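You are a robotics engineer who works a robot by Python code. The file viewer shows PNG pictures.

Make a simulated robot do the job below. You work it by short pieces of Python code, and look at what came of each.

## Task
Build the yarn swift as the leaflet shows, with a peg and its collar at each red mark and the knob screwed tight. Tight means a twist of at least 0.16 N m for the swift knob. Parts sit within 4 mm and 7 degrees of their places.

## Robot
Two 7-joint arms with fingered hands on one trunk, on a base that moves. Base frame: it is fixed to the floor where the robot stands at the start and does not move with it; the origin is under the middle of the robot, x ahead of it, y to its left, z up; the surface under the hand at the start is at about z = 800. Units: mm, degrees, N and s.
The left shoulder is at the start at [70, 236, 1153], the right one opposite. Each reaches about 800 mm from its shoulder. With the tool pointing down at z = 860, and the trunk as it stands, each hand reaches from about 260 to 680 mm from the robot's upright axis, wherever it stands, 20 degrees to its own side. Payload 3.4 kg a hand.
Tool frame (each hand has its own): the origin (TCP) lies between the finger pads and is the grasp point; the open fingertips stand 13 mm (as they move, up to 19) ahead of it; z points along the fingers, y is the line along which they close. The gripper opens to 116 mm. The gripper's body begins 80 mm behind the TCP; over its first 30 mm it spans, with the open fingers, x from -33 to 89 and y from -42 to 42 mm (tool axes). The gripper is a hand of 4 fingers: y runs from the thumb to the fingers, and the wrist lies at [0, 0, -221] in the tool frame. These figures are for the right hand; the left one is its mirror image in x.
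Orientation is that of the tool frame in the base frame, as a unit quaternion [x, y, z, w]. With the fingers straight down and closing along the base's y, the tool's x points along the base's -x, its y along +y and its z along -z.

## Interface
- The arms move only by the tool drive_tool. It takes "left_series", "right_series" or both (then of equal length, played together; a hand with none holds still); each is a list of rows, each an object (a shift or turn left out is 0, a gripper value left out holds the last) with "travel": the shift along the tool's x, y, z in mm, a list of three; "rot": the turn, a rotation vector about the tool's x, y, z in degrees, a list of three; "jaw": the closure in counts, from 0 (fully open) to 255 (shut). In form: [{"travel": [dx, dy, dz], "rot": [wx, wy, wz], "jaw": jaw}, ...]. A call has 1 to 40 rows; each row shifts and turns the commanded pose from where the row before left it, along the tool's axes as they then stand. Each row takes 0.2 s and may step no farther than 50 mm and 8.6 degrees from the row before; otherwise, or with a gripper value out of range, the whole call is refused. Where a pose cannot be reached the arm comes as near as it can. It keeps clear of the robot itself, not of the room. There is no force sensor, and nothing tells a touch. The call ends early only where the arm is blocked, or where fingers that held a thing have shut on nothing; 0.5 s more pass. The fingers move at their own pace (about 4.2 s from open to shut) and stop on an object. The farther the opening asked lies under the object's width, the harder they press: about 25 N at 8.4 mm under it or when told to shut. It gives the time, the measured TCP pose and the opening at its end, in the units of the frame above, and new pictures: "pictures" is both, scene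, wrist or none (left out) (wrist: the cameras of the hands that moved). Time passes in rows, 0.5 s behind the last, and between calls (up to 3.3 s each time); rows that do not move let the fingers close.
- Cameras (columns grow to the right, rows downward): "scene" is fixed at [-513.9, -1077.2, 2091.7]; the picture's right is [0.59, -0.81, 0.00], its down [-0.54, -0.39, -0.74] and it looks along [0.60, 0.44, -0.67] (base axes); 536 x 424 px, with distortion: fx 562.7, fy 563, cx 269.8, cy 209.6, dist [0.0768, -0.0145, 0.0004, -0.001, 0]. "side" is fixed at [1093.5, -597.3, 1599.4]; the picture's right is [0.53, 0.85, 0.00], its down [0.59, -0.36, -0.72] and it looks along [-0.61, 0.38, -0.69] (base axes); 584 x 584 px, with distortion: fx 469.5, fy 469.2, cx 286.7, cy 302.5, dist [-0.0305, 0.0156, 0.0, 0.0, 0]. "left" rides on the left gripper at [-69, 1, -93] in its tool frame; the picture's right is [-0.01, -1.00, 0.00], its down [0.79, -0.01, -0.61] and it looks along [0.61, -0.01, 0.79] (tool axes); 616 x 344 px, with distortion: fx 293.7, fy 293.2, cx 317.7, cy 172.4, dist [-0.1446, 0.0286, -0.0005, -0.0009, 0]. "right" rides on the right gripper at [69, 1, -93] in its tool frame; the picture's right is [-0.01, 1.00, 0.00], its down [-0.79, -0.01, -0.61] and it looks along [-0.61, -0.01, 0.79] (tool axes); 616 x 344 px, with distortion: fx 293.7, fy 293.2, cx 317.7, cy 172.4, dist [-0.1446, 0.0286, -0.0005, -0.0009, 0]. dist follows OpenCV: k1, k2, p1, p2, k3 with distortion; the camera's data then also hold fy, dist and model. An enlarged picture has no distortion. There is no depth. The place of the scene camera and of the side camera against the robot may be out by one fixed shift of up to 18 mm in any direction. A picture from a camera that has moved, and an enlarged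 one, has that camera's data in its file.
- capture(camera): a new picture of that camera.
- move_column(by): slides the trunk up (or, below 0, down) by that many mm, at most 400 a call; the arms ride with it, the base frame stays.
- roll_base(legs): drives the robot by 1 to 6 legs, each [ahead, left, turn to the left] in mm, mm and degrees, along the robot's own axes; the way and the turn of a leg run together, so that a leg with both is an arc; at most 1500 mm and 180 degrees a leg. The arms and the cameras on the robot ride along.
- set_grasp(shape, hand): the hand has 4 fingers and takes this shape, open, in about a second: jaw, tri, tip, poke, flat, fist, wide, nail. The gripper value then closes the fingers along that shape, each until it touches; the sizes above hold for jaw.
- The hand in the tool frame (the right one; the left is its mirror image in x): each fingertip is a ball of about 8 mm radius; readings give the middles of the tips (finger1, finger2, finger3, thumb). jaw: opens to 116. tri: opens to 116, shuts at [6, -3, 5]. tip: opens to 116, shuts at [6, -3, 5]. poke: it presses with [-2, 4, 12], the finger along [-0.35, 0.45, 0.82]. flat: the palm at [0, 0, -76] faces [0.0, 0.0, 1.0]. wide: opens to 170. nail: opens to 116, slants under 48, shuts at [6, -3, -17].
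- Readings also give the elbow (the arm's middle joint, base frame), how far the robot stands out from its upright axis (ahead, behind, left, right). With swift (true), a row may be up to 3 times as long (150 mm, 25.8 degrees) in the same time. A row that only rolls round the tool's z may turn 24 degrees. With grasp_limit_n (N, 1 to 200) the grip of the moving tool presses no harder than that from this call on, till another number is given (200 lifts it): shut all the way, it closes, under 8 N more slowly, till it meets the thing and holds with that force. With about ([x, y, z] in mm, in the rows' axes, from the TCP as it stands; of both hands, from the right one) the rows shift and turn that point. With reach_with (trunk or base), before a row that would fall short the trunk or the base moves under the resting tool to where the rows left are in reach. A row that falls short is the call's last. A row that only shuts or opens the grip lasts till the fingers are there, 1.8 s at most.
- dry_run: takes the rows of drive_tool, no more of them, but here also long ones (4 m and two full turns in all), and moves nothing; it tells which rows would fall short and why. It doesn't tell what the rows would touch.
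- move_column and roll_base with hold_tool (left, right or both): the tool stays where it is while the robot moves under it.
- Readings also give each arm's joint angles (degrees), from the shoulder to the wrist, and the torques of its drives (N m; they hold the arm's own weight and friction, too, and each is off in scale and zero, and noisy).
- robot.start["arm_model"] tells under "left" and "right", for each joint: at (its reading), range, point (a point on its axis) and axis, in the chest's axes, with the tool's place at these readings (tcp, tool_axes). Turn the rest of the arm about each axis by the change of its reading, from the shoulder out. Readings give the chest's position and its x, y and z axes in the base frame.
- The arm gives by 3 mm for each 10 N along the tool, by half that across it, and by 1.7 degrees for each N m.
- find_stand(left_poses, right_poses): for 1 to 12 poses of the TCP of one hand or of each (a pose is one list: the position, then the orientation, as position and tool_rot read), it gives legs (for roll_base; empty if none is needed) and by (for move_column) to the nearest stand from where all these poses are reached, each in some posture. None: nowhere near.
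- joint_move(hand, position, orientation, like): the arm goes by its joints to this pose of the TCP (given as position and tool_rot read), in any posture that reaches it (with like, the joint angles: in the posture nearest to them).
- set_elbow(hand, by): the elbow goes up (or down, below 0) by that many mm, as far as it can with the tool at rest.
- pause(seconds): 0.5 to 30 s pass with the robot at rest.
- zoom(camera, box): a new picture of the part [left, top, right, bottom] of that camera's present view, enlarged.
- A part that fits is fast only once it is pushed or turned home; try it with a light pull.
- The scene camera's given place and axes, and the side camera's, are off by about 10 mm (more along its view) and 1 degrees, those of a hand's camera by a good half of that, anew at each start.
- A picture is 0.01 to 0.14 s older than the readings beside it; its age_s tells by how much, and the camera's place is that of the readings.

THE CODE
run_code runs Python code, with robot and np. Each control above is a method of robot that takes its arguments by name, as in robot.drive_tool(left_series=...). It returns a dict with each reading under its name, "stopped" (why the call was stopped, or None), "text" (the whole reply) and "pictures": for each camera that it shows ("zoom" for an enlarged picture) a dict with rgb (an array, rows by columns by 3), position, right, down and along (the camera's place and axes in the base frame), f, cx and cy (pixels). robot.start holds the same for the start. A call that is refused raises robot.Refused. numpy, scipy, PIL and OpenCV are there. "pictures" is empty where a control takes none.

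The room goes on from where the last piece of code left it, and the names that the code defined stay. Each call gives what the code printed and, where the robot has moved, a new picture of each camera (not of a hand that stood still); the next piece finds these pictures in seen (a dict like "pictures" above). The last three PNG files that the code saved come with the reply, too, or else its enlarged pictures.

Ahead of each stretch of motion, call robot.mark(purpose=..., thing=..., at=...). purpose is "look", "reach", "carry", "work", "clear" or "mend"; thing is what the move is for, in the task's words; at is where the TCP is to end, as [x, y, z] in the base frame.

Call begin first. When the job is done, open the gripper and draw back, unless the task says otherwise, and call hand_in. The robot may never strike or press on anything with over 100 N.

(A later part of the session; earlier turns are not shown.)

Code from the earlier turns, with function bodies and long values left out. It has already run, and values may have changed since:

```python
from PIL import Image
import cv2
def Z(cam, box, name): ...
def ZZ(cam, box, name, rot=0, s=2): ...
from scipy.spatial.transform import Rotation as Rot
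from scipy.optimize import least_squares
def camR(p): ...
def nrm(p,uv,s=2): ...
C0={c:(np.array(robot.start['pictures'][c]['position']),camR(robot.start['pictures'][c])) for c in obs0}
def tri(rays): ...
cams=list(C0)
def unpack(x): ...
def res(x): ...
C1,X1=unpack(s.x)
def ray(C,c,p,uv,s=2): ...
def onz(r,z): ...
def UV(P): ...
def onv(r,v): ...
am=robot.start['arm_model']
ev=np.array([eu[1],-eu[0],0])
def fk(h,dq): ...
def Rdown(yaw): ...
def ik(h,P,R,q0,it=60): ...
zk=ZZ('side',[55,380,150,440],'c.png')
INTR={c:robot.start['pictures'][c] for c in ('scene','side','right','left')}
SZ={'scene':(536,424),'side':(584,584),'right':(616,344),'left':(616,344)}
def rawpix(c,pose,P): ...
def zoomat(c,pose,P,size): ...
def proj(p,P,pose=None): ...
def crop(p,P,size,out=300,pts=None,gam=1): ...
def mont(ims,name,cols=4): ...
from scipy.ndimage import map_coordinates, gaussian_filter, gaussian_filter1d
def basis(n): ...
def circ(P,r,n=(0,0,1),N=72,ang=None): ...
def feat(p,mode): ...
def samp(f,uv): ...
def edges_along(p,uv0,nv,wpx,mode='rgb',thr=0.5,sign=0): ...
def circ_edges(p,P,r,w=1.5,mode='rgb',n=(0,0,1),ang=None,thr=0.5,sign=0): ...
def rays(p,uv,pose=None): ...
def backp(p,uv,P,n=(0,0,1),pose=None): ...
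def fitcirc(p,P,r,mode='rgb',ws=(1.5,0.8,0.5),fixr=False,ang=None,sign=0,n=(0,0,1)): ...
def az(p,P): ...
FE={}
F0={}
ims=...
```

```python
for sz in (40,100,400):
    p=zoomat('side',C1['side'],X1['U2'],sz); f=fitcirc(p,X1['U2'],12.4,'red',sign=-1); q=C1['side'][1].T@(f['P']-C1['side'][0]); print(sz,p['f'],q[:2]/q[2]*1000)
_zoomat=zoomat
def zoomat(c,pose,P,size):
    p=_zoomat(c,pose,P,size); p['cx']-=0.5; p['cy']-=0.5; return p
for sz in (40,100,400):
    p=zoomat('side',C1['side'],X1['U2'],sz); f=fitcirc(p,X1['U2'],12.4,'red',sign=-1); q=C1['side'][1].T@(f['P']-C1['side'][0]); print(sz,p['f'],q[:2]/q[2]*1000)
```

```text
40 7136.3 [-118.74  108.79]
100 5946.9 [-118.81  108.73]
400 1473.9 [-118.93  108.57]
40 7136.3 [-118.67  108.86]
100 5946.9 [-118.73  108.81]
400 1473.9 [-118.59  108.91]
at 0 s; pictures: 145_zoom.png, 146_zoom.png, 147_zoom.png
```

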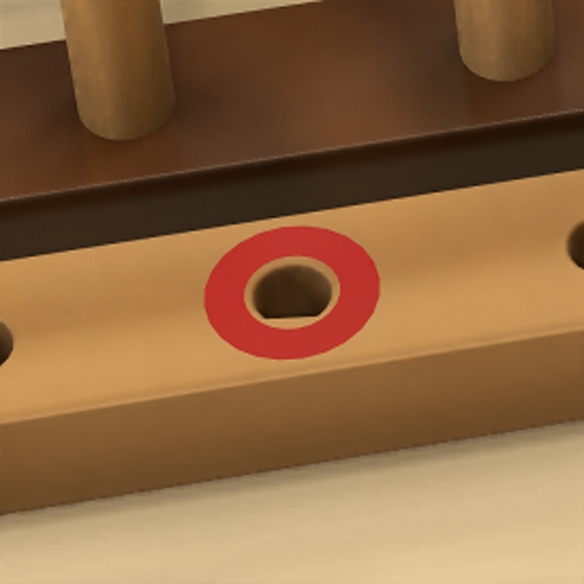

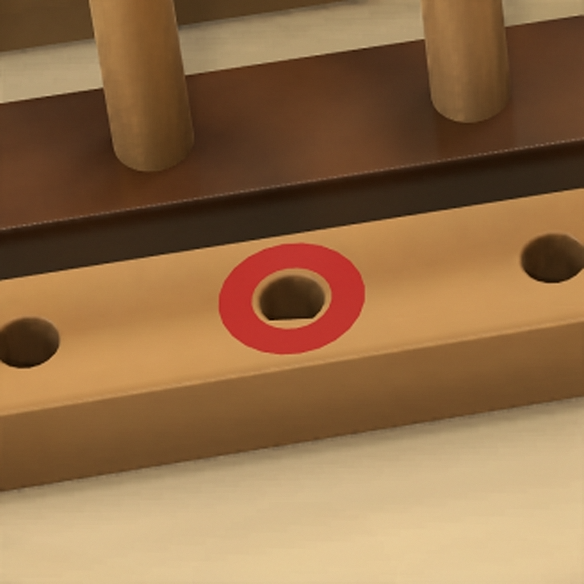

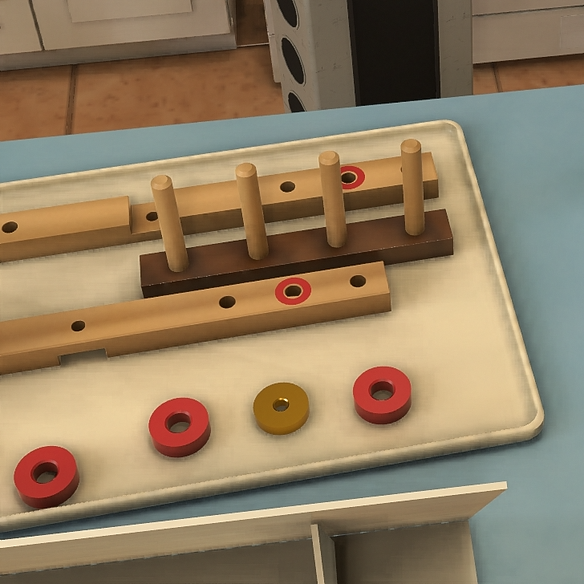

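```python
VIEWS={c:(c,C0[c]) for c in C0}   # view id -> (camera, given pose)
OBS=[]
def addobs(view,p,k,P,sig=0.12,shift=0):
    uv=proj(p,P)+shift; OBS.append((view,k,(uv-[p['cx'],p['cy']])/p['f'],sig))
for (c,k),(p,f) in F0.items():
    if (c,k) in (('side','L1'),('right','S'),('left','P4'),('left','C2')): continue
    addobs(c,p,k,f['P'],0.3 if k[0]=='P' else 0.12,0.5)
p=zoomat('right',C1['right'],X1['S'],30)
pp,ff=F0['right','S']
ims=[crop(p,X1['S'],24,400)]; pS=p
PT=dict(X1)
PT['T_FR']=np.array([120,-645,795.]);PT['T_FL']=np.array([566,359,795.]);PT['T_BL']=PT['T_FL']+ev*640
ZG={'arm':['L1','L3','L4','L6','U1','U3','U4','U6','UC'],'ring':['L2','L5','U2','U5'],'col':['C1','C2','C3','C4'],'peg':['P1','P2','P3','P4'],'tab':['T_FR','T_FL']}
PRI=[]  # extra priors: functions(D,X)->residuals
D={c:np.zeros(6) for c in C0}; DV={}
def corr(pose,d): return pose[0]+pose[1]@d[:3], pose[1]@cv2.Rodrigues(np.radians(d[3:]))[0]
def BA(verbose=True):
    global D,DV
    ks=sorted({o[1] for o in OBS}); hv=[v for v in VIEWS if VIEWS[v][0] in('right','left')]; vs=list(VIEWS)
    iv=np.array([vs.index(o[0]) for o in OBS]); ik_=np.array([ks.index(o[1]) for o in OBS]); nn=np.array([o[2] for o in OBS]); sg=np.array([o[3] for o in OBS])
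    def un(x):
        Dd={c:x[6*i:6*i+6] for i,c in enumerate(cams)}; Dv={v:x[24+6*i:30+6*i] for i,v in enumerate(hv)}
        return Dd,Dv,x[24+6*len(hv):].reshape(-1,3)
    def rs(x):
        Dd,Dv,X=un(x);ps=[corr(VIEWS[v][1],Dd[VIEWS[v][0]]+Dv.get(v,0)) for v in vs]
        o=np.array([a[0] for a in ps])[iv];R=np.array([a[1] for a in ps])[iv]
        q=np.einsum('ni,nij->nj',X[ik_]-o,R); r=[((q[:,:2]-nn*q[:,2:])/sg[:,None]).ravel()]
        for c in cams:
            sp,sr=(12,0.7) if c in('scene','side') else (3.5,0.4)
            r+=[Dd[c][:3]/sp,Dd[c][3:]/sr]
        for v in hv: r+=[Dv[v][:3]/0.4,Dv[v][3:]/0.1]
        for g in ZG.values():
            z=np.array([X[ks.index(k),2] for k in g if k in ks])
            if len(z)>1: r.append((z-z.mean())/0.08)
        Xd=dict(zip(ks,X))
        for f in PRI: r.append(np.ravel(f(Dd,Xd)))
        return np.concatenate(r)
    x0=np.concatenate([D[c] for c in cams]+[DV.get(v,np.zeros(6)) for v in hv]+[PT[k] for k in ks])
    s=least_squares(rs,x0,loss='soft_l1',f_scale=2.5,x_scale='jac')
    D,DV,X=un(s.x); PT.update(zip(ks,X.copy()))
    sd=np.sqrt(np.diag(np.linalg.pinv(s.jac.T@s.jac)))
    if verbose:
        print('cost',s.cost,len(s.fun)-len(x0))
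        for i,c in enumerate(cams): print(c,D[c],'+-',sd[6*i:6*i+6])
        for v in hv: print(' view',v,DV[v])
        e=s.fun[:2*len(OBS)].reshape(-1,2)
        for o,ee in zip(OBS,e):
            if np.abs(ee).max()>3: print('  out',o[0],o[1],ee*o[3])
def fixed(c): return corr(C0[c],D[c])
BA()
for k in sorted(PT): print(k,PT[k])
TZ={}
for c in ('side','scene'):
    for k in ('T_FR','T_FL'):
        p=zoomat(c,fixed(c),PT[k],50);TZ[c,k]=(p,PT[k].copy()); ims.append(crop(p,PT[k],40,400))
mont(ims,'a.png',3)
```

```text
cost 10.326101830366042 107
scene [ 1.39  8.62  7.56  0.99 -0.09  0.16] +- [5.4  2.96 9.06 0.04 0.17 0.15]
side [11.01 15.15 -5.89  0.55 -0.82  0.13] +- [3.96 3.22 5.32 0.06 0.17 0.15]
right [ 0.92 -0.51 -3.44  0.12  0.19  0.65] +- [2.64 2.58 2.59 0.12 0.17 0.2 ]
left [ 0.99 -1.15  0.13  0.32 -0.05 -0.33] +- [2.89 2.74 2.52 0.11 0.16 0.2 ]
 view right [ 0.01 -0.01 -0.04  0.01  0.01  0.03]
 view left [ 0.01 -0.01  0.    0.02 -0.   -0.02]
C1 [ 574.83 -345.25  810.74]
C2 [ 528.18 -468.85  810.74]
C3 [ 519.07 -554.96  810.75]
C4 [ 480.56 -609.28  810.74]
L1 [ 412.43 -232.85  818.55]
L2 [ 396.78 -275.2   818.99]
L3 [ 381.23 -317.75  818.56]
L4 [ 311.93 -506.52  818.53]
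L5 [ 296.31 -548.89  818.99]
L6 [ 280.77 -591.48  818.55]
LC [ 346.61 -412.12  808.4 ]
P1 [ 466.13 -257.59  901.16]
P2 [ 446.82 -310.51  901.16]
P3 [ 427.55 -363.42  901.16]
P4 [ 408.39 -416.36  901.17]
S [765.91 -11.26 896.9 ]
S0 [766.6  -13.07 849.62]
T_BL [1150.67   98.69  795.  ]
T_FL [566. 359. 795.]
T_FR [ 120. -645.  795.]
U1 [ 490.15 -317.15  818.52]
U2 [ 474.81 -359.59  819.  ]
U3 [ 459.52 -402.25  818.55]
U4 [ 391.43 -591.45  818.53]
U5 [ 376.09 -633.93  819.01]
U6 [ 360.76 -676.55  818.54]
UC [ 425.53 -496.87  818.57]
W [ 548.02 -406.02  806.76]
at 0 s; pictures: a.png
```

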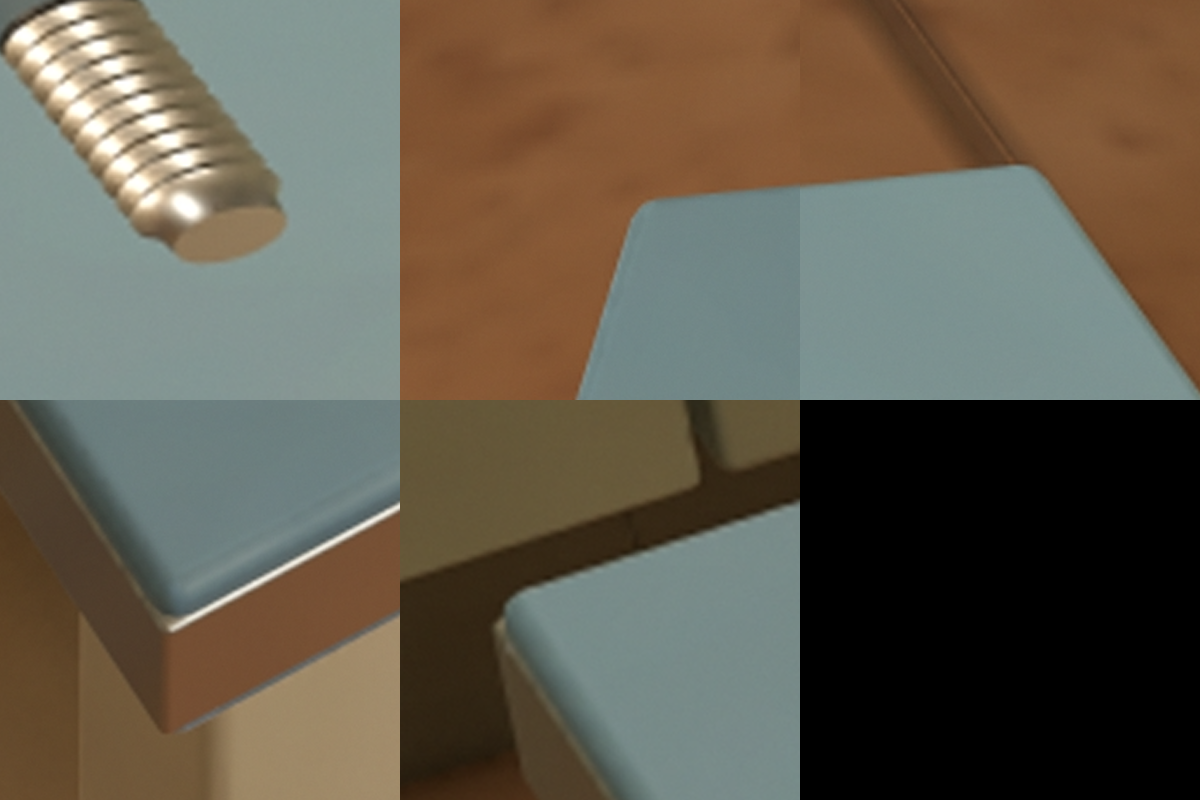

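```python
pS['pose']=corr(C0['right'],D['right'])
f=fitcirc(pS,PT['S'],3.0,ws=(0.6,0.4)); print(f['P']-PT['S'],f['r'],f['n'])
addobs('right',pS,'S',f['P'],0.15); BA()
def hand0(c): return corr(C0[c],D[c])
def fit3(ps,P,r,mode='rgb',ws=(1.5,0.8,0.5),angs=None,fixr=False,fixxy=False,sign=0,fixz=False):
    P=np.array(P,float)
    for w in ws:
        es=[circ_edges(p,P,r,w,mode,ang=None if angs is None else az(p,P)+np.array(angs),sign=sign) for p in ps]
        def rs(x):
            return np.concatenate([np.linalg.norm(backp(p,e,x[:3])-x[:3],axis=1)-x[3] for p,e in zip(ps,es)]+[(x[:2]-P[:2])*(1e3 if fixxy else 1e-3),[(x[2]-P[2])*(1e3 if fixz else 1e-3)],[(x[3]-r)*(1e3 if fixr else 1e-3)]])
        s=least_squares(rs,np.r_[P,r],loss='soft_l1',f_scale=0.08);P=s.x[:3];r=s.x[3]
    return dict(P=P,r=r,es=es,n=int((np.abs(s.fun)<0.25).sum())-4,N=len(s.fun)-4)
ims=[]
def M(name,P,r,cs=('side','scene','right'),size=60,**kw):
    ps=[zoomat(c,fixed(c),P,size) for c in cs]; f=fit3(ps,P,r,**kw); print(name,f['P'],'r %.2f'%f['r'],f['n'],f['N'])
    for p,e in list(zip(ps,f['es']))[:2]: ims.append(crop(p,f['P'],max(r*3,20),300,[(e,(0,255,0))]))
    return f
near=np.arange(-70,71,4.)
zk['pose']=fixed('side'); K0=backp(zk,(np.array([272,580])/2),[0,0,819]); print(K0)
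fk=M('knob bottom',[K0[0],K0[1],798.7],17,angs=near,ws=(3,2,1,0.5))
M('knob top',[fk['P'][0],fk['P'][1],819],17,angs=near,ws=(2,1,0.5),fixxy=True)
M('washer bottom',PT['W']-[0,0,8],18,angs=near,fixxy=True,fixr=True)
M('washer hole',PT['W'],5.3,ws=(0.6,0.4),fixxy=True,fixz=True)
M('pedestal',PT['S']-[0,0,43],17,cs=('side','scene'),angs=near,fixxy=True,mode='log')
M('peg foot',PT['P4']-[0,0,85],7,angs=near,fixxy=True,ws=(2,1,0.5))
M('collar hole',PT['C2'],8.7,ws=(0.6,0.4),fixxy=True,fixz=True)
M('collar hole bottom',PT['C2']-[0,0,12],7.5,ws=(0.8,0.4),fixxy=True,fixz=True,angs=np.arange(150,211,4.))
mont(ims,'a.png')
def ortho(p,P,yaw,w,h,s):
    a=np.array([np.cos(np.radians(yaw)),np.sin(np.radians(yaw)),0]);b=np.array([a[1],-a[0],0])
    gx,gy=np.meshgrid((np.arange(int(w*s))-w*s/2)/s,(np.arange(int(h*s))-h*s/2)/s)
    uv=proj(p,np.array(P)+gx[...,None]*a+gy[...,None]*b).astype(np.float32)
    return cv2.remap(p['rgb'],uv[...,0],uv[...,1],cv2.INTER_CUBIC)
dL=PT['L1']-PT['L6'];dU=PT['U1']-PT['U6'];yL=np.degrees(np.arctan2(dL[1],dL[0]));yU=np.degrees(np.arctan2(dU[1],dU[0]));print(yL,yU,np.linalg.norm(dL),np.linalg.norm(PT['L2']-PT['L5']))
P=PT['LC'].copy();P[2]=PT['UC'][2]
ims=[ortho(zoomat(c,fixed(c),P,70),P,yL,50,50,10) for c in ('scene','right')]
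ims+=[crop(zoomat(c,fixed(c),fk['P']+[0,0,12],70),fk['P']+[0,0,12],50,500) for c in ('scene','right')]
mont(ims,'b.png',2)
```

```text
[-0.91 -0.87  0.  ] 2.9787408842632965 59
cost 10.575483653497518 109
scene [ 1.1   8.43  7.82  0.99 -0.09  0.16] +- [5.38 2.95 9.07 0.04 0.17 0.15]
side [11.12 15.31 -5.77  0.56 -0.82  0.13] +- [3.96 3.2  5.32 0.06 0.17 0.15]
right [ 0.85 -0.59 -3.43  0.1   0.21  0.66] +- [2.64 2.58 2.59 0.12 0.16 0.2 ]
left [ 0.96 -1.15  0.05  0.32 -0.06 -0.33] +- [2.89 2.74 2.52 0.11 0.16 0.2 ]
 view right [ 0.01 -0.01 -0.04  0.01  0.01  0.03]
 view left [ 0.01 -0.01  0.    0.02 -0.   -0.02]
[ 445.26 -681.9   819.  ]
knob bottom [ 443.58 -681.32  798.63] r 15.93 108 108
knob top [ 443.58 -681.32  819.46] r 16.82 31 51
washer bottom [ 548.09 -405.93  798.68] r 18.00 105 105
washer hole [ 548.09 -405.93  806.83] r 5.40 210 210
pedestal [765.94 -11.24 854.11] r 16.09 57 58
peg foot [ 408.46 -416.29  817.02] r 7.08 100 101
collar hole [ 528.26 -468.76  810.81] r 8.88 185 200
collar hole bottom [ 528.26 -468.76  798.81] r 7.56 16 21
69.843163269179 70.20085330808645 381.97375195829306 291.50647283535113
at 0 s; pictures: a.png, b.png
```

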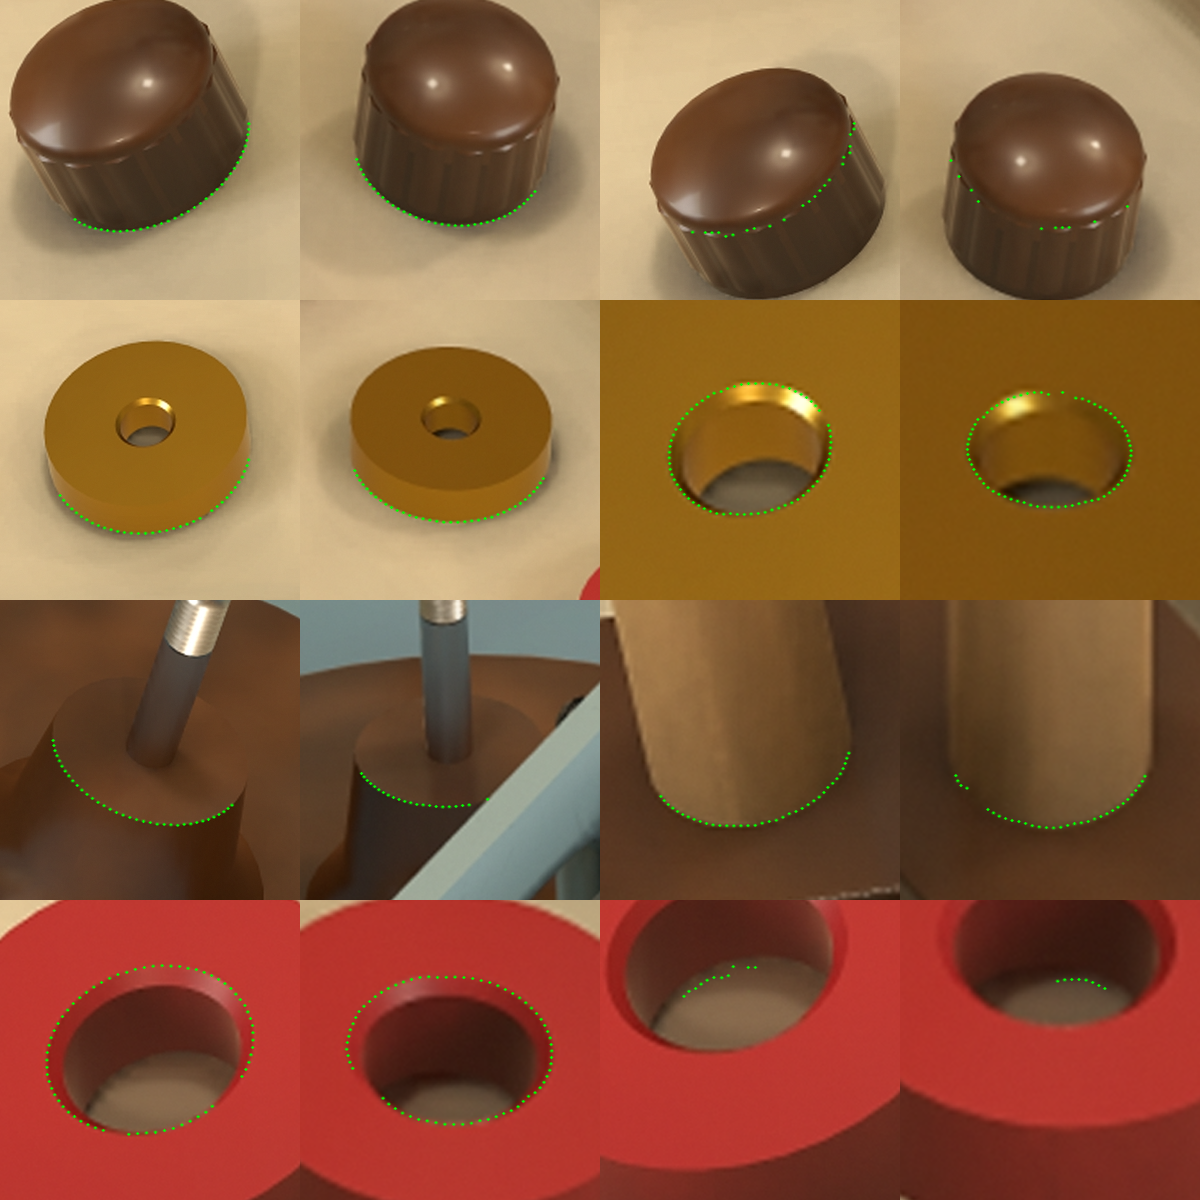

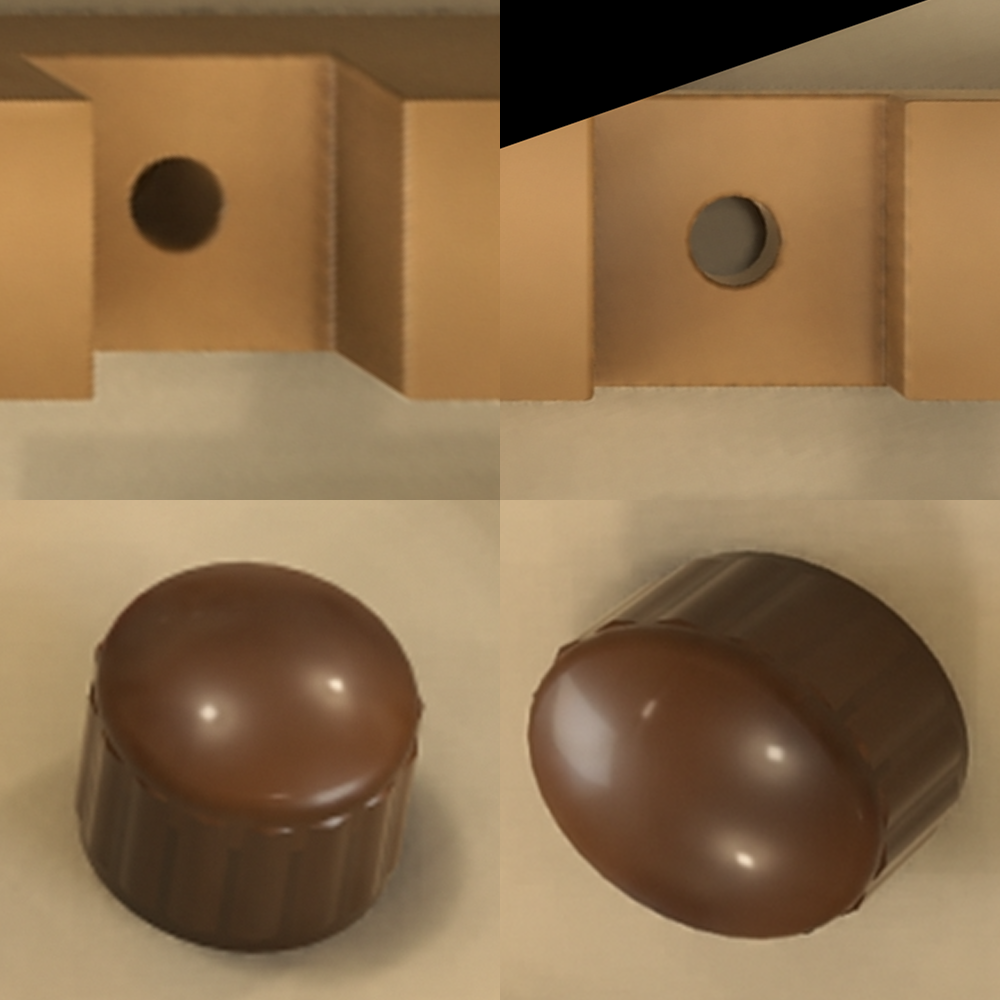

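```python
KB=fk['P'].copy()
def fk(h,dq):
    m=am[h]; T=np.eye(4); pts=[]; axs=[]
    for i in range(7):
        p=np.array(m['point'][i]);a=np.array(m['axis'][i]);a=a/np.linalg.norm(a)
        pts.append(T[:3,:3]@p+T[:3,3]); axs.append(T[:3,:3]@a)
        R=cv2.Rodrigues(a*np.radians(dq[i]-m['at'][i]))[0]
        M=np.eye(4);M[:3,:3]=R;M[:3,3]=p-R@p;T=T@M
    return T[:3,:3]@np.array(m['tcp'])+T[:3,3], T[:3,:3]@np.array(m['tool_axes']).T, np.array(pts), np.array(axs)
PT['K']=KB
for c in ('side','scene'):
    p=zoomat(c,fixed(c),KB,60); addobs(c,p,'K',KB,0.2)
ST=dict(robot.start); LOG=[]
def upd(r,pr=True):
    ST.update({k:v for k,v in r.items() if k!='pictures'}); LOG.append(dict(ST))
    if pr: show()
    return r
def pose():
    return np.array(ST['right_position'],float),Rot.from_quat(ST['right_tool_rot']).as_matrix()
def yawof(R): return np.degrees(np.arctan2(-R[1,0],-R[0,0]))
def show():
    P,R=pose(); print('t',ST['time_s'],'stopped',ST['stopped'],'P',P,'yaw %.2f'%yawof(R),'tilt',np.degrees(R[:2,2]),'open',ST['right_opening'])
    print('  tips',ST['right_fingertips']); print('  q',ST['right_joint angles'],'tau',ST['right_joint torques'],'elbow',ST['right_elbow'],'chest',ST['chest position'])
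def J(op): return int(round(np.clip(255*(1-op/116),0,255)))
def torows(poses,jaws=None,start=None):
    P,R=start or pose(); rows=[]
    for i,(Pn,Rn) in enumerate(poses):
        row={'travel':[float(v) for v in R.T@(Pn-P)],'rot':[float(v) for v in np.degrees(Rot.from_matrix(R.T@Rn).as_rotvec())]}
        if jaws is not None and jaws[i] is not None: row['jaw']=int(jaws[i])
        rows.append(row);P,R=Pn,Rn
    return rows
def plan(wps,Rend=None,v=38,w=7.5,blend=25,rspan=(0,1),nmin=2,dyaw=None):
    P,R=pose(); W=np.array([P]+[np.array(a,float) for a in wps]); Rend=R if Rend is None else Rend
    pts=[W[0]]
    for i in range(1,len(W)-1):
        a=W[i-1]-W[i];b=W[i+1]-W[i];la=np.linalg.norm(a);lb=np.linalg.norm(b)
        A=W[i]+a/la*min(blend,la/2);B=W[i]+b/lb*min(blend,lb/2)
        pts+=[(1-t)**2*A+2*t*(1-t)*W[i]+t*t*B for t in np.linspace(0,1,12)]
    pts=np.array(pts+[W[-1]]); s=np.r_[0,np.cumsum(np.linalg.norm(np.diff(pts,axis=0),axis=1)+1e-9)];L=s[-1]
    if dyaw is None: dyaw=0
    Rz=lambda a:Rot.from_euler('z',a,degrees=True).as_matrix()
    rv=Rot.from_matrix((Rz(dyaw)@R).T@Rend).as_rotvec()
    for n in range(nmin,200):
        sp=np.minimum(1,np.minimum(np.arange(n)+0.8,n-np.arange(n)-0.4)/2.5); t=np.cumsum(sp)/sp.sum()
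        Ps=np.c_[[np.interp(t*L,s,pts[:,k]) for k in range(3)]].T
        tr=np.clip((t-rspan[0])/(rspan[1]-rspan[0]),0,1)
        poses=[(Ps[i],Rz(dyaw*tr[i])@R@Rot.from_rotvec(rv*tr[i]).as_matrix()) for i in range(n)]
        rows=torows(poses)
        if max(np.linalg.norm(r['travel']) for r in rows)<=v and max(np.linalg.norm(r['rot']) for r in rows)<=w: return poses
def go(wps,Rend=None,op=None,opat=0,dry=True,kw={},**k):
    poses=plan(wps,Rend,**k); jaws=[None]*len(poses)
    if op is not None: jaws[min(opat,len(poses)-1)]=J(op)
    rows=torows(poses,jaws)
    if dry:
        t=robot.dry_run(right_series=rows)['text']; print('dry:',t[:300])
        if dry=='only': return rows
    return upd(robot.drive_tool(right_series=rows,**kw))
tgt=np.r_[PT['W'][:2],850]
rows=go([tgt+[0,0,50],tgt],Rdown(0),op=40,dry='only',blend=60); print(len(rows))
print(robot.dry_run(right_series=rows))
```

```text
dry: every row is in reach
right fingertips at the last pose, as now bent (base frame): [[528.0, -339.0, 846.0], [566.0, -339.0, 846.0], [566.0, -471.0, 846.0], [528.0, -471.0, 846.0]]
11
{'stopped': None, 'text': 'every row is in reach\nright fingertips at the last pose, as now bent (base frame): [[528.0, -339.0, 846.0], [566.0, -339.0, 846.0], [566.0, -471.0, 846.0], [528.0, -471.0, 846.0]]', 'every row is in reach': '', 'right fingertips at the last pose, as now bent (base frame)': [[528.0, -339.0, 846.0], [566.0, -339.0, 846.0], [566.0, -471.0, 846.0], [528.0, -471.0, 846.0]], 'pictures': {}}
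at 0 s; pictures: scene, side, 180_zoom.png, 181_zoom.png
```

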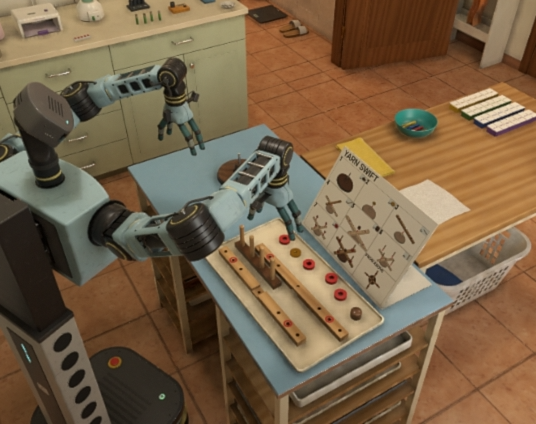

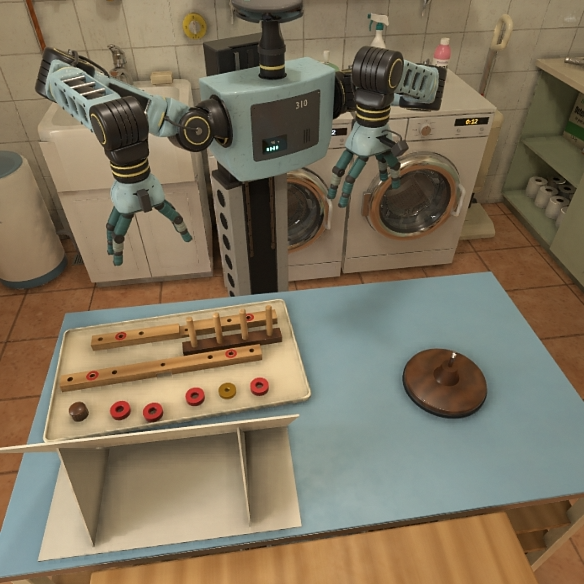

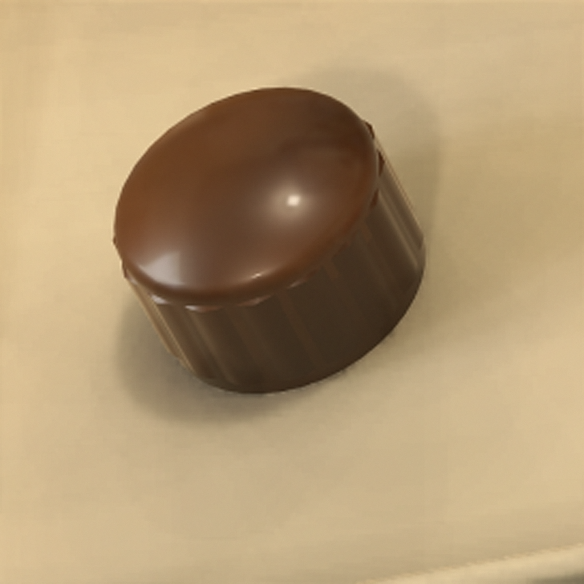

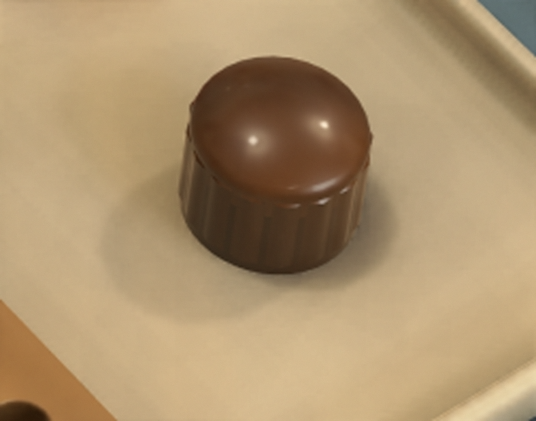

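```python
robot.mark(purpose='reach',thing='brass washer',at=[548,-406,812])
tgt=np.r_[PT['W'][:2],845]
r=go([tgt+[0,0,55],tgt],Rdown(0),op=36,dry=False,blend=60)
def handview():
    p=robot.capture(camera='right')['pictures']['right']; return (np.array(p['position'],float),camR(p))
g=handview(); P,R=pose(); print(R.T@(g[0]-P),R.T@g[1])
P0,R0=np.array(robot.start['right_position']),Rot.from_quat(robot.start['right_tool_rot']).as_matrix(); print(R0.T@(C0['right'][0]-P0), np.degrees(Rot.from_matrix((R0.T@C0['right'][1]).T@R.T@g[1]).as_rotvec()))
```

```text
t 3.8 stopped None P [ 546.8 -405.1  844.9] yaw 0.11 tilt [-0.11  0.11] open 35.5
  tips [[18.7, 26.6, 4.0], [-19.5, 26.1, 4.3], [-18.8, -26.5, 3.8], [19.1, -25.9, 6.0]]
  q [-65.4, 140.4, 24.2, 68.5, -47.5, 56.4, 94.0] tau [17.64, 2.32, 2.73, -4.28, 0.02, 0.18, -0.06] elbow [279.3, -402.1, 1218.5] chest [4.1, -1.5, 1152.1]
[ 69.49   0.73 -93.26] [[-0.01 -0.8  -0.61]
 [ 1.   -0.01 -0.01]
 [-0.   -0.61  0.8 ]]
[ 69.28   0.72 -91.76] [0.06 0.12 0.1 ]
at 4 s; pictures: scene, right, side
```

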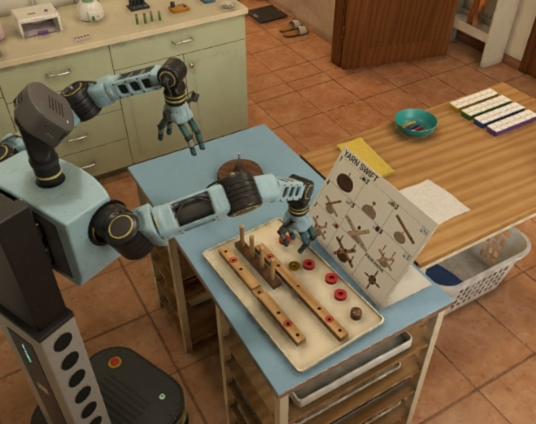

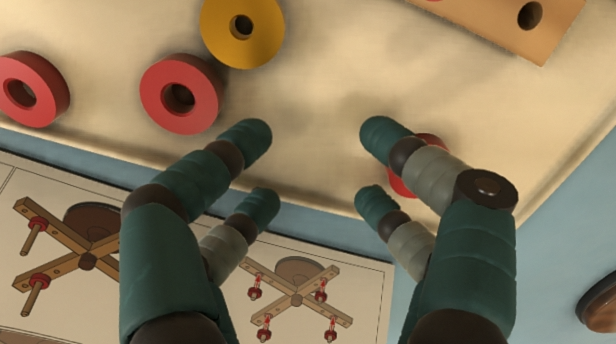

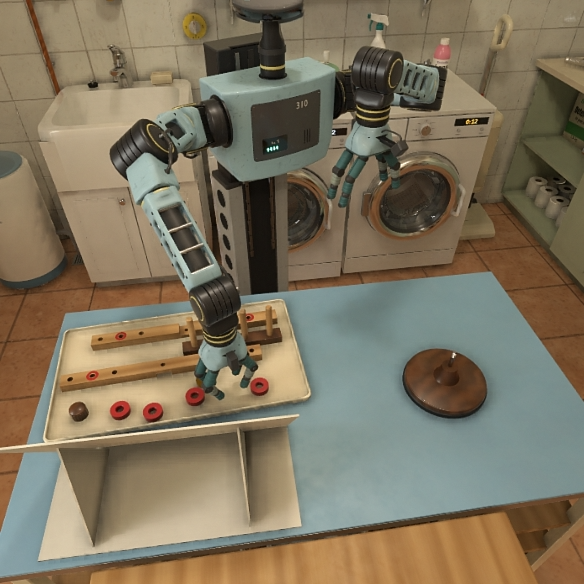

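```python
def cam(c,g=None):
    if c in ('side','scene'): return fixed(c)
    if c=='left':
        p=robot.capture(camera='left')['pictures']['left']; return corr((np.array(p['position'],float),camR(p)),D['left'])
    return corr(g or handview(),D['right'])
def rawray(c,pose,uv):
    I=INTR[c];K=np.array([[I['f'],0,I['cx']],[0,I['fy'],I['cy']],[0,0,1]])
    n=cv2.undistortPoints(np.array([[uv]],float),K,np.array(I['dist']))[0,0]; return pose[0],pose[1]@np.r_[n,1]
g=handview(); hp=cam('right',g)
W2=onz(rawray('right',hp,(241,27)),PT['W'][2]); print(W2)
PT['W2']=W2; FE['W2']=(18,'rgb',0)
for k in ('C1','C2','C3','C4'): FE[k]=(19.05,'rgb',0)
for k in ('P1','P2','P3','P4'): FE[k]=(4.5,'rgb',0)
FE['S']=(3,'rgb',0)
def survey(keys,cs=('side','scene','right'),name='a.png',ws=(2,1,0.5),g=None,cols=6):
    out={};ims=[]
    for c in cs:
        ps=cam(c,g)
        for k in keys:
            r,mode,sg=FE[k]
            uv,d=rawpix(c,ps,PT[k]); q=ps[1].T@(PT[k]-ps[0])
            if d<0 or np.linalg.norm(q[:2]/q[2])>1.5 or not(0<uv[0]<SZ[c][0] and 0<uv[1]<SZ[c][1]): continue
            p=zoomat(c,ps,PT[k],max(3.2*r,30)); f=fitcirc(p,PT[k],r,mode,sign=sg,ws=ws)
            if f is None: continue
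            ok=f['n']>=36 and abs(f['r']-r)<0.25+0.025*r
            print(c,k,f['P']-PT[k],'r %.2f n %d'%(f['r'],f['n']),'' if ok else 'BAD')
            if ok: out[c,k]=(p,f)
            im=crop(p,f['P'],r*2.8,200,[(f['e'],(0,255,0))]);cv2.putText(im,c+' '+k,(2,14),0,0.5,(255,255,255));ims.append(im)
    if name and ims: mont(ims,name,cols)
    return out
o=survey(['W2','C1','C2','C3','C4','U1','U2','U5','L2','L5','S','P1','P4'],g=g)
```

```text
[ 497.2  -435.34  806.83]
side W2 [1.03 0.1  0.  ] r 17.34 n 37 
side C1 [-0.01 -0.02  0.  ] r 19.08 n 72 
side C2 [-0.01  0.01  0.  ] r 19.09 n 71 
side C3 [-0.03 -0.    0.  ] r 19.08 n 72 
side C4 [-0.01 -0.01  0.  ] r 19.09 n 72 
side U1 [0.03 0.01 0.  ] r 5.58 n 72 
side U5 [-0.04 -0.01  0.  ] r 12.44 n 72 
side L2 [-0.04 -0.03  0.  ] r 12.41 n 46 
side L5 [-0.07 -0.03  0.  ] r 12.43 n 72 
side S [-0.01  0.02  0.  ] r 3.01 n 65 
side P1 [-0.14  0.01  0.  ] r 4.51 n 62 
side P4 [-0.19  0.04  0.  ] r 4.53 n 59 
scene W2 [1.2  0.87 0.  ] r 18.04 n 72 
scene C1 [ 0.01 -0.05  0.  ] r 19.06 n 42 
scene C2 [-0.01 -0.02  0.  ] r 19.07 n 72 
scene C3 [-0.   -0.01  0.  ] r 19.08 n 72 
scene C4 [ 0.01 -0.01  0.  ] r 19.07 n 72 
scene U1 [1.22 2.09 0.  ] r 7.55 n 37 BAD
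scene U2 [ 0.05 -0.    0.  ] r 12.39 n 59 
scene U5 [-0.    0.02  0.  ] r 12.42 n 72 
scene L2 [ 0.04 -0.01  0.  ] r 12.38 n 72 
scene L5 [ 0.03 -0.01  0.  ] r 12.40 n 72 
scene S [0.01 0.03 0.  ] r 2.97 n 63 
scene P1 [ 0.12 -0.02  0.  ] r 4.50 n 58 
scene P4 [0.09 0.03 0.  ] r 4.55 n 52 
right W2 [0.24 0.24 0.  ] r 18.37 n 53 
right C1 [0.62 0.83 0.  ] r 19.19 n 35 BAD
right C2 [-0.41 -1.22  0.  ] r 19.41 n 71 
right C3 [-0.56 -2.65  0.  ] r 19.40 n 50 
right U1 [-1.08  1.73  0.  ] r 5.66 n 72
at 4 s; pictures: a.png
```

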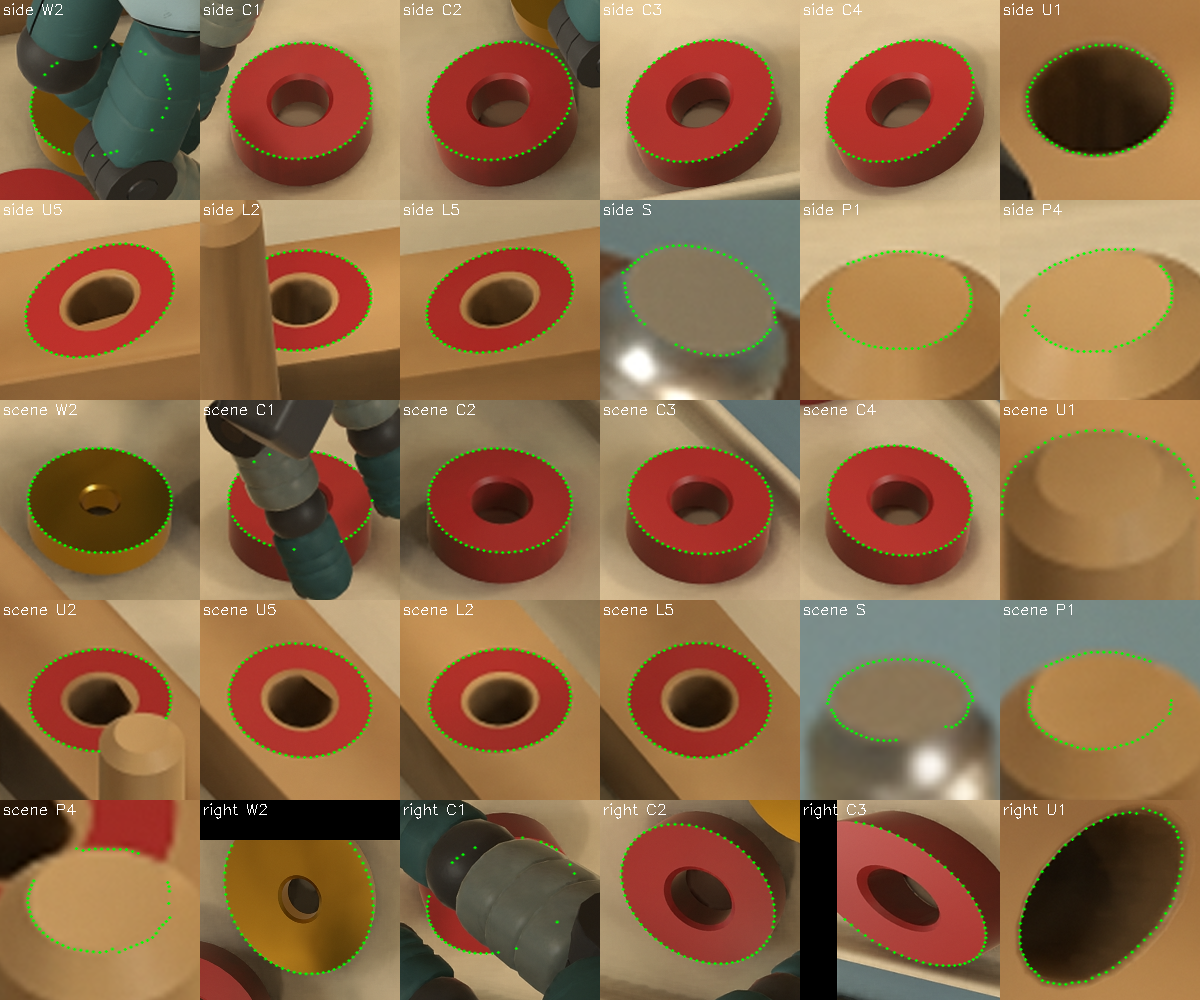

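```python
def addview(o,g,skip=()):
    v='r%d'%len(VIEWS); VIEWS[v]=('right',g); have={(a[0],a[1]) for a in OBS}
    for (c,k),(p,f) in o.items():
        if (c,k) in skip: continue
        if c=='right': addobs(v,p,k,f['P'],0.12)
        elif (c,k) not in have: addobs(c,p,k,f['P'],0.12)
    return v
v1=addview(o,g,skip=[('side','W2')]); ZG['w']=['W','W2']; BA()
print(PT['W2'],PT['C2'],PT['S'])
robot.mark(purpose='reach',thing='brass washer',at=[498,-434,812])
r=upd(robot.set_grasp(shape='tri',hand='right'))
```

```text
cost 11.729669472654164 119
scene [ 1.09  6.87 19.54  1.   -0.11  0.13] +- [4.21 2.71 3.85 0.04 0.12 0.11]
side [10.85 13.01  0.47  0.55 -0.85  0.1 ] +- [3.3  2.73 2.89 0.06 0.12 0.11]
right [ 2.04  0.42 -3.1   0.09  0.21  0.61] +- [2.56 2.44 2.54 0.11 0.12 0.15]
left [ 2.86 -0.11  0.48  0.32 -0.03 -0.36] +- [2.59 2.56 2.46 0.11 0.14 0.16]
 view right [ 0.07  0.11 -0.15  0.    0.04  0.04]
 view left [ 0.04 -0.    0.01  0.02 -0.   -0.02]
 view r4 [-0.04 -0.11  0.11  0.   -0.02 -0.01]
[ 497.9  -433.27  810.45] [ 527.56 -467.24  814.39] [763.   -13.21 899.8 ]
t 4.7 stopped None P [ 546.9 -404.9  845. ] yaw 0.11 tilt [-0.11  0.11] open 116.0
  tips [[18.9, 64.8, 5.5], [-19.7, 64.8, 4.8], [-18.6, -64.9, 4.8], [18.6, -64.7, 4.2]]
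  q [-65.4, 140.4, 24.2, 68.4, -47.4, 56.4, 94.0] tau [18.34, 1.72, 2.65, -3.86, -0.05, 0.05, -0.03] elbow [279.3, -402.1, 1218.5] chest [4.1, -1.4, 1152.1]
at 5 s; pictures: scene, right, side
```

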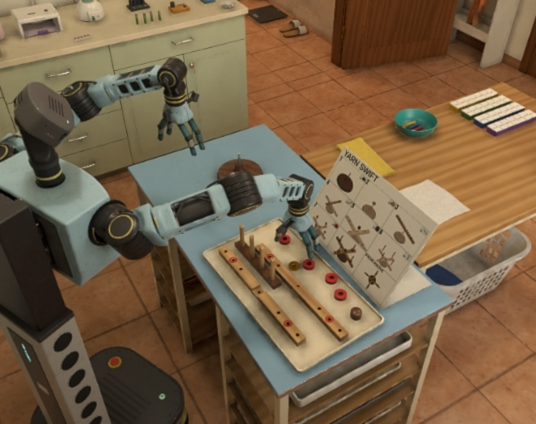

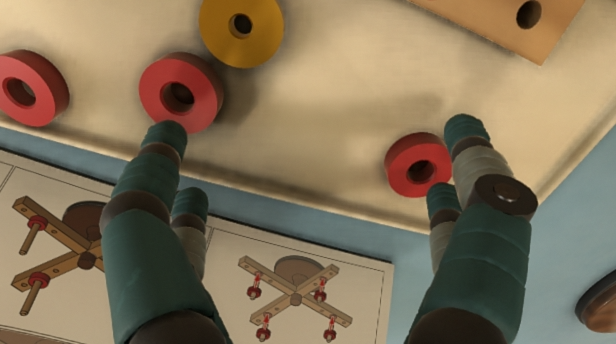

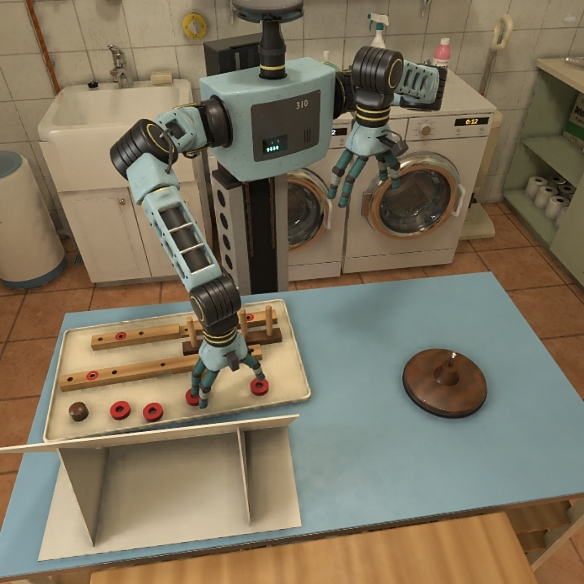

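```python
def sil(p,P,r,ang=None):
    d=P-p['pose'][0];L=np.linalg.norm(d);n=d/L
    return P-n*r*r/L, r*np.sqrt(1-(r/L)**2), n
g=handview();P,R=pose()
tipsT=np.array([[19,65,5],[-19,65,5],[-19,-65,5],[19,-65,5.]])
ims=[];TP={}
for c in ('right','side','scene'):
    for i,t in enumerate(tipsT):
        Q=P+R@t;p=zoomat(c,cam(c,g),Q,40);TP[c,i]=p
        ims.append(crop(p,Q,32,300,[(proj(p,circ(*sil(p,Q,8),N=40)),(255,255,0))],gam=0.7))
mont(ims,'a.png')
```

```text
at 5 s; pictures: a.png
```

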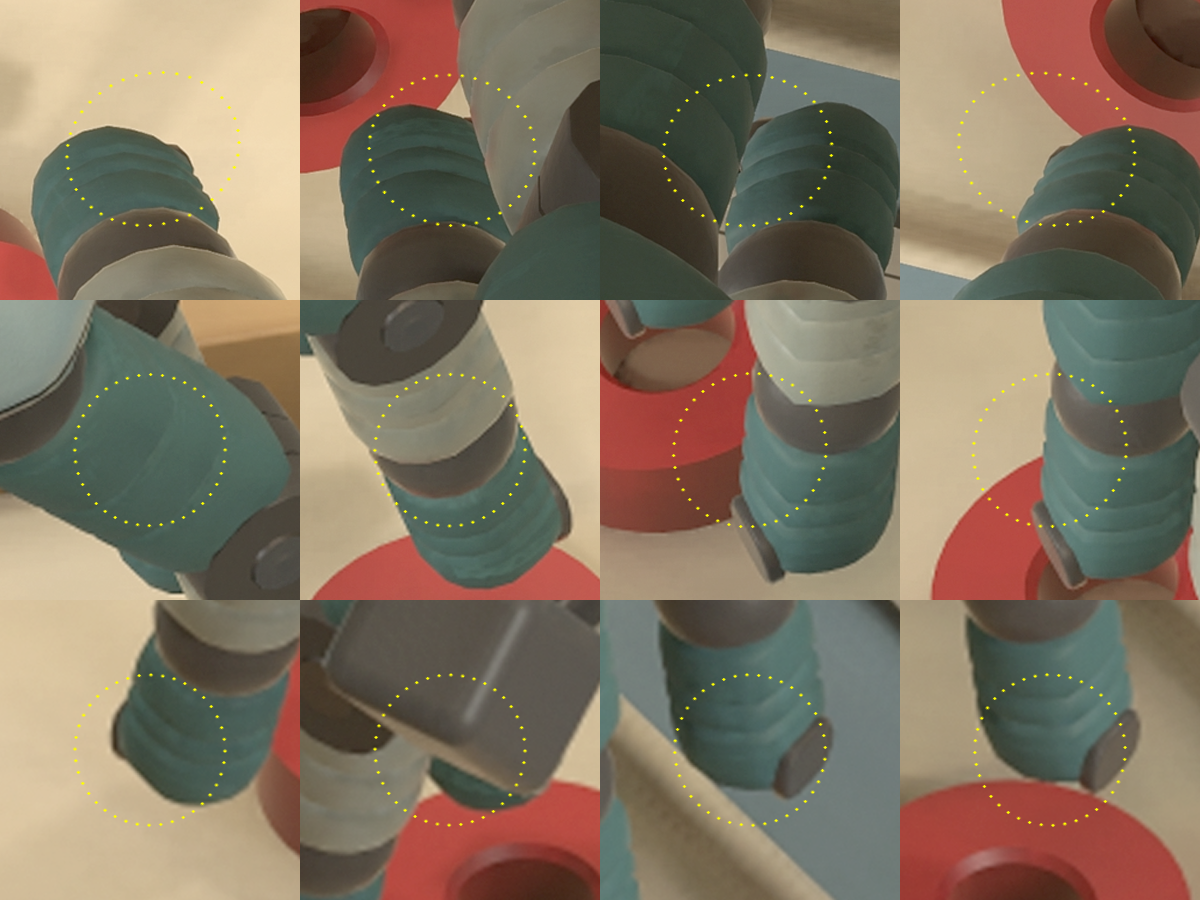

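```python
tgt=np.r_[PT['W2'][:2],845]
robot.mark(purpose='reach',thing='brass washer',at=[498,-433,815])
rows=go([tgt],Rdown(156),op=40,dry='only',w=8.4,dyaw=156); print(len(rows))
if 'every row is in reach' in robot.dry_run(right_series=rows)['text']:
    r=upd(robot.drive_tool(right_series=rows))
def tipview(name='a.png',tips=None):
    global TP,g
    g=handview();P,R=pose(); tips=np.array(ST['right_fingertips']) if tips is None else tips
    ims=[];TP={}
    for c in ('right','side','scene'):
        for i,t in enumerate(tips):
            Q=P+R@t;p=zoomat(c,cam(c,g),Q,40);TP[c,i]=p
            ims.append(crop(p,Q,32,300,[(proj(p,circ(*sil(p,Q,8),N=40)),(255,255,0))],gam=0.7))
    mont(ims,name)
tipview()
```

```text
dry: every row is in reach
right fingertips at the last pose, as now bent (base frame): [[488.0, -501.0, 841.0], [454.0, -485.0, 841.0], [507.0, -367.0, 841.0], [542.0, -382.0, 841.0]]
21
t 9.5 stopped None P [ 498.3 -433.2  846.3] yaw 155.87 tilt [0.25 0.06] open 38.8
  tips [[18.4, 26.5, 4.4], [-18.9, 26.7, 5.0], [-19.5, -26.9, 5.2], [18.7, -28.0, 5.4]]
  q [-58.8, 125.6, 26.8, 81.9, -63.7, 57.9, -56.0] tau [14.81, 2.75, 3.62, -2.99, -0.05, 0.01, -0.05] elbow [229.8, -448.8, 1218.7] chest [3.6, -2.6, 1152.8]
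at 9 s; pictures: scene, right, side, a.png
```

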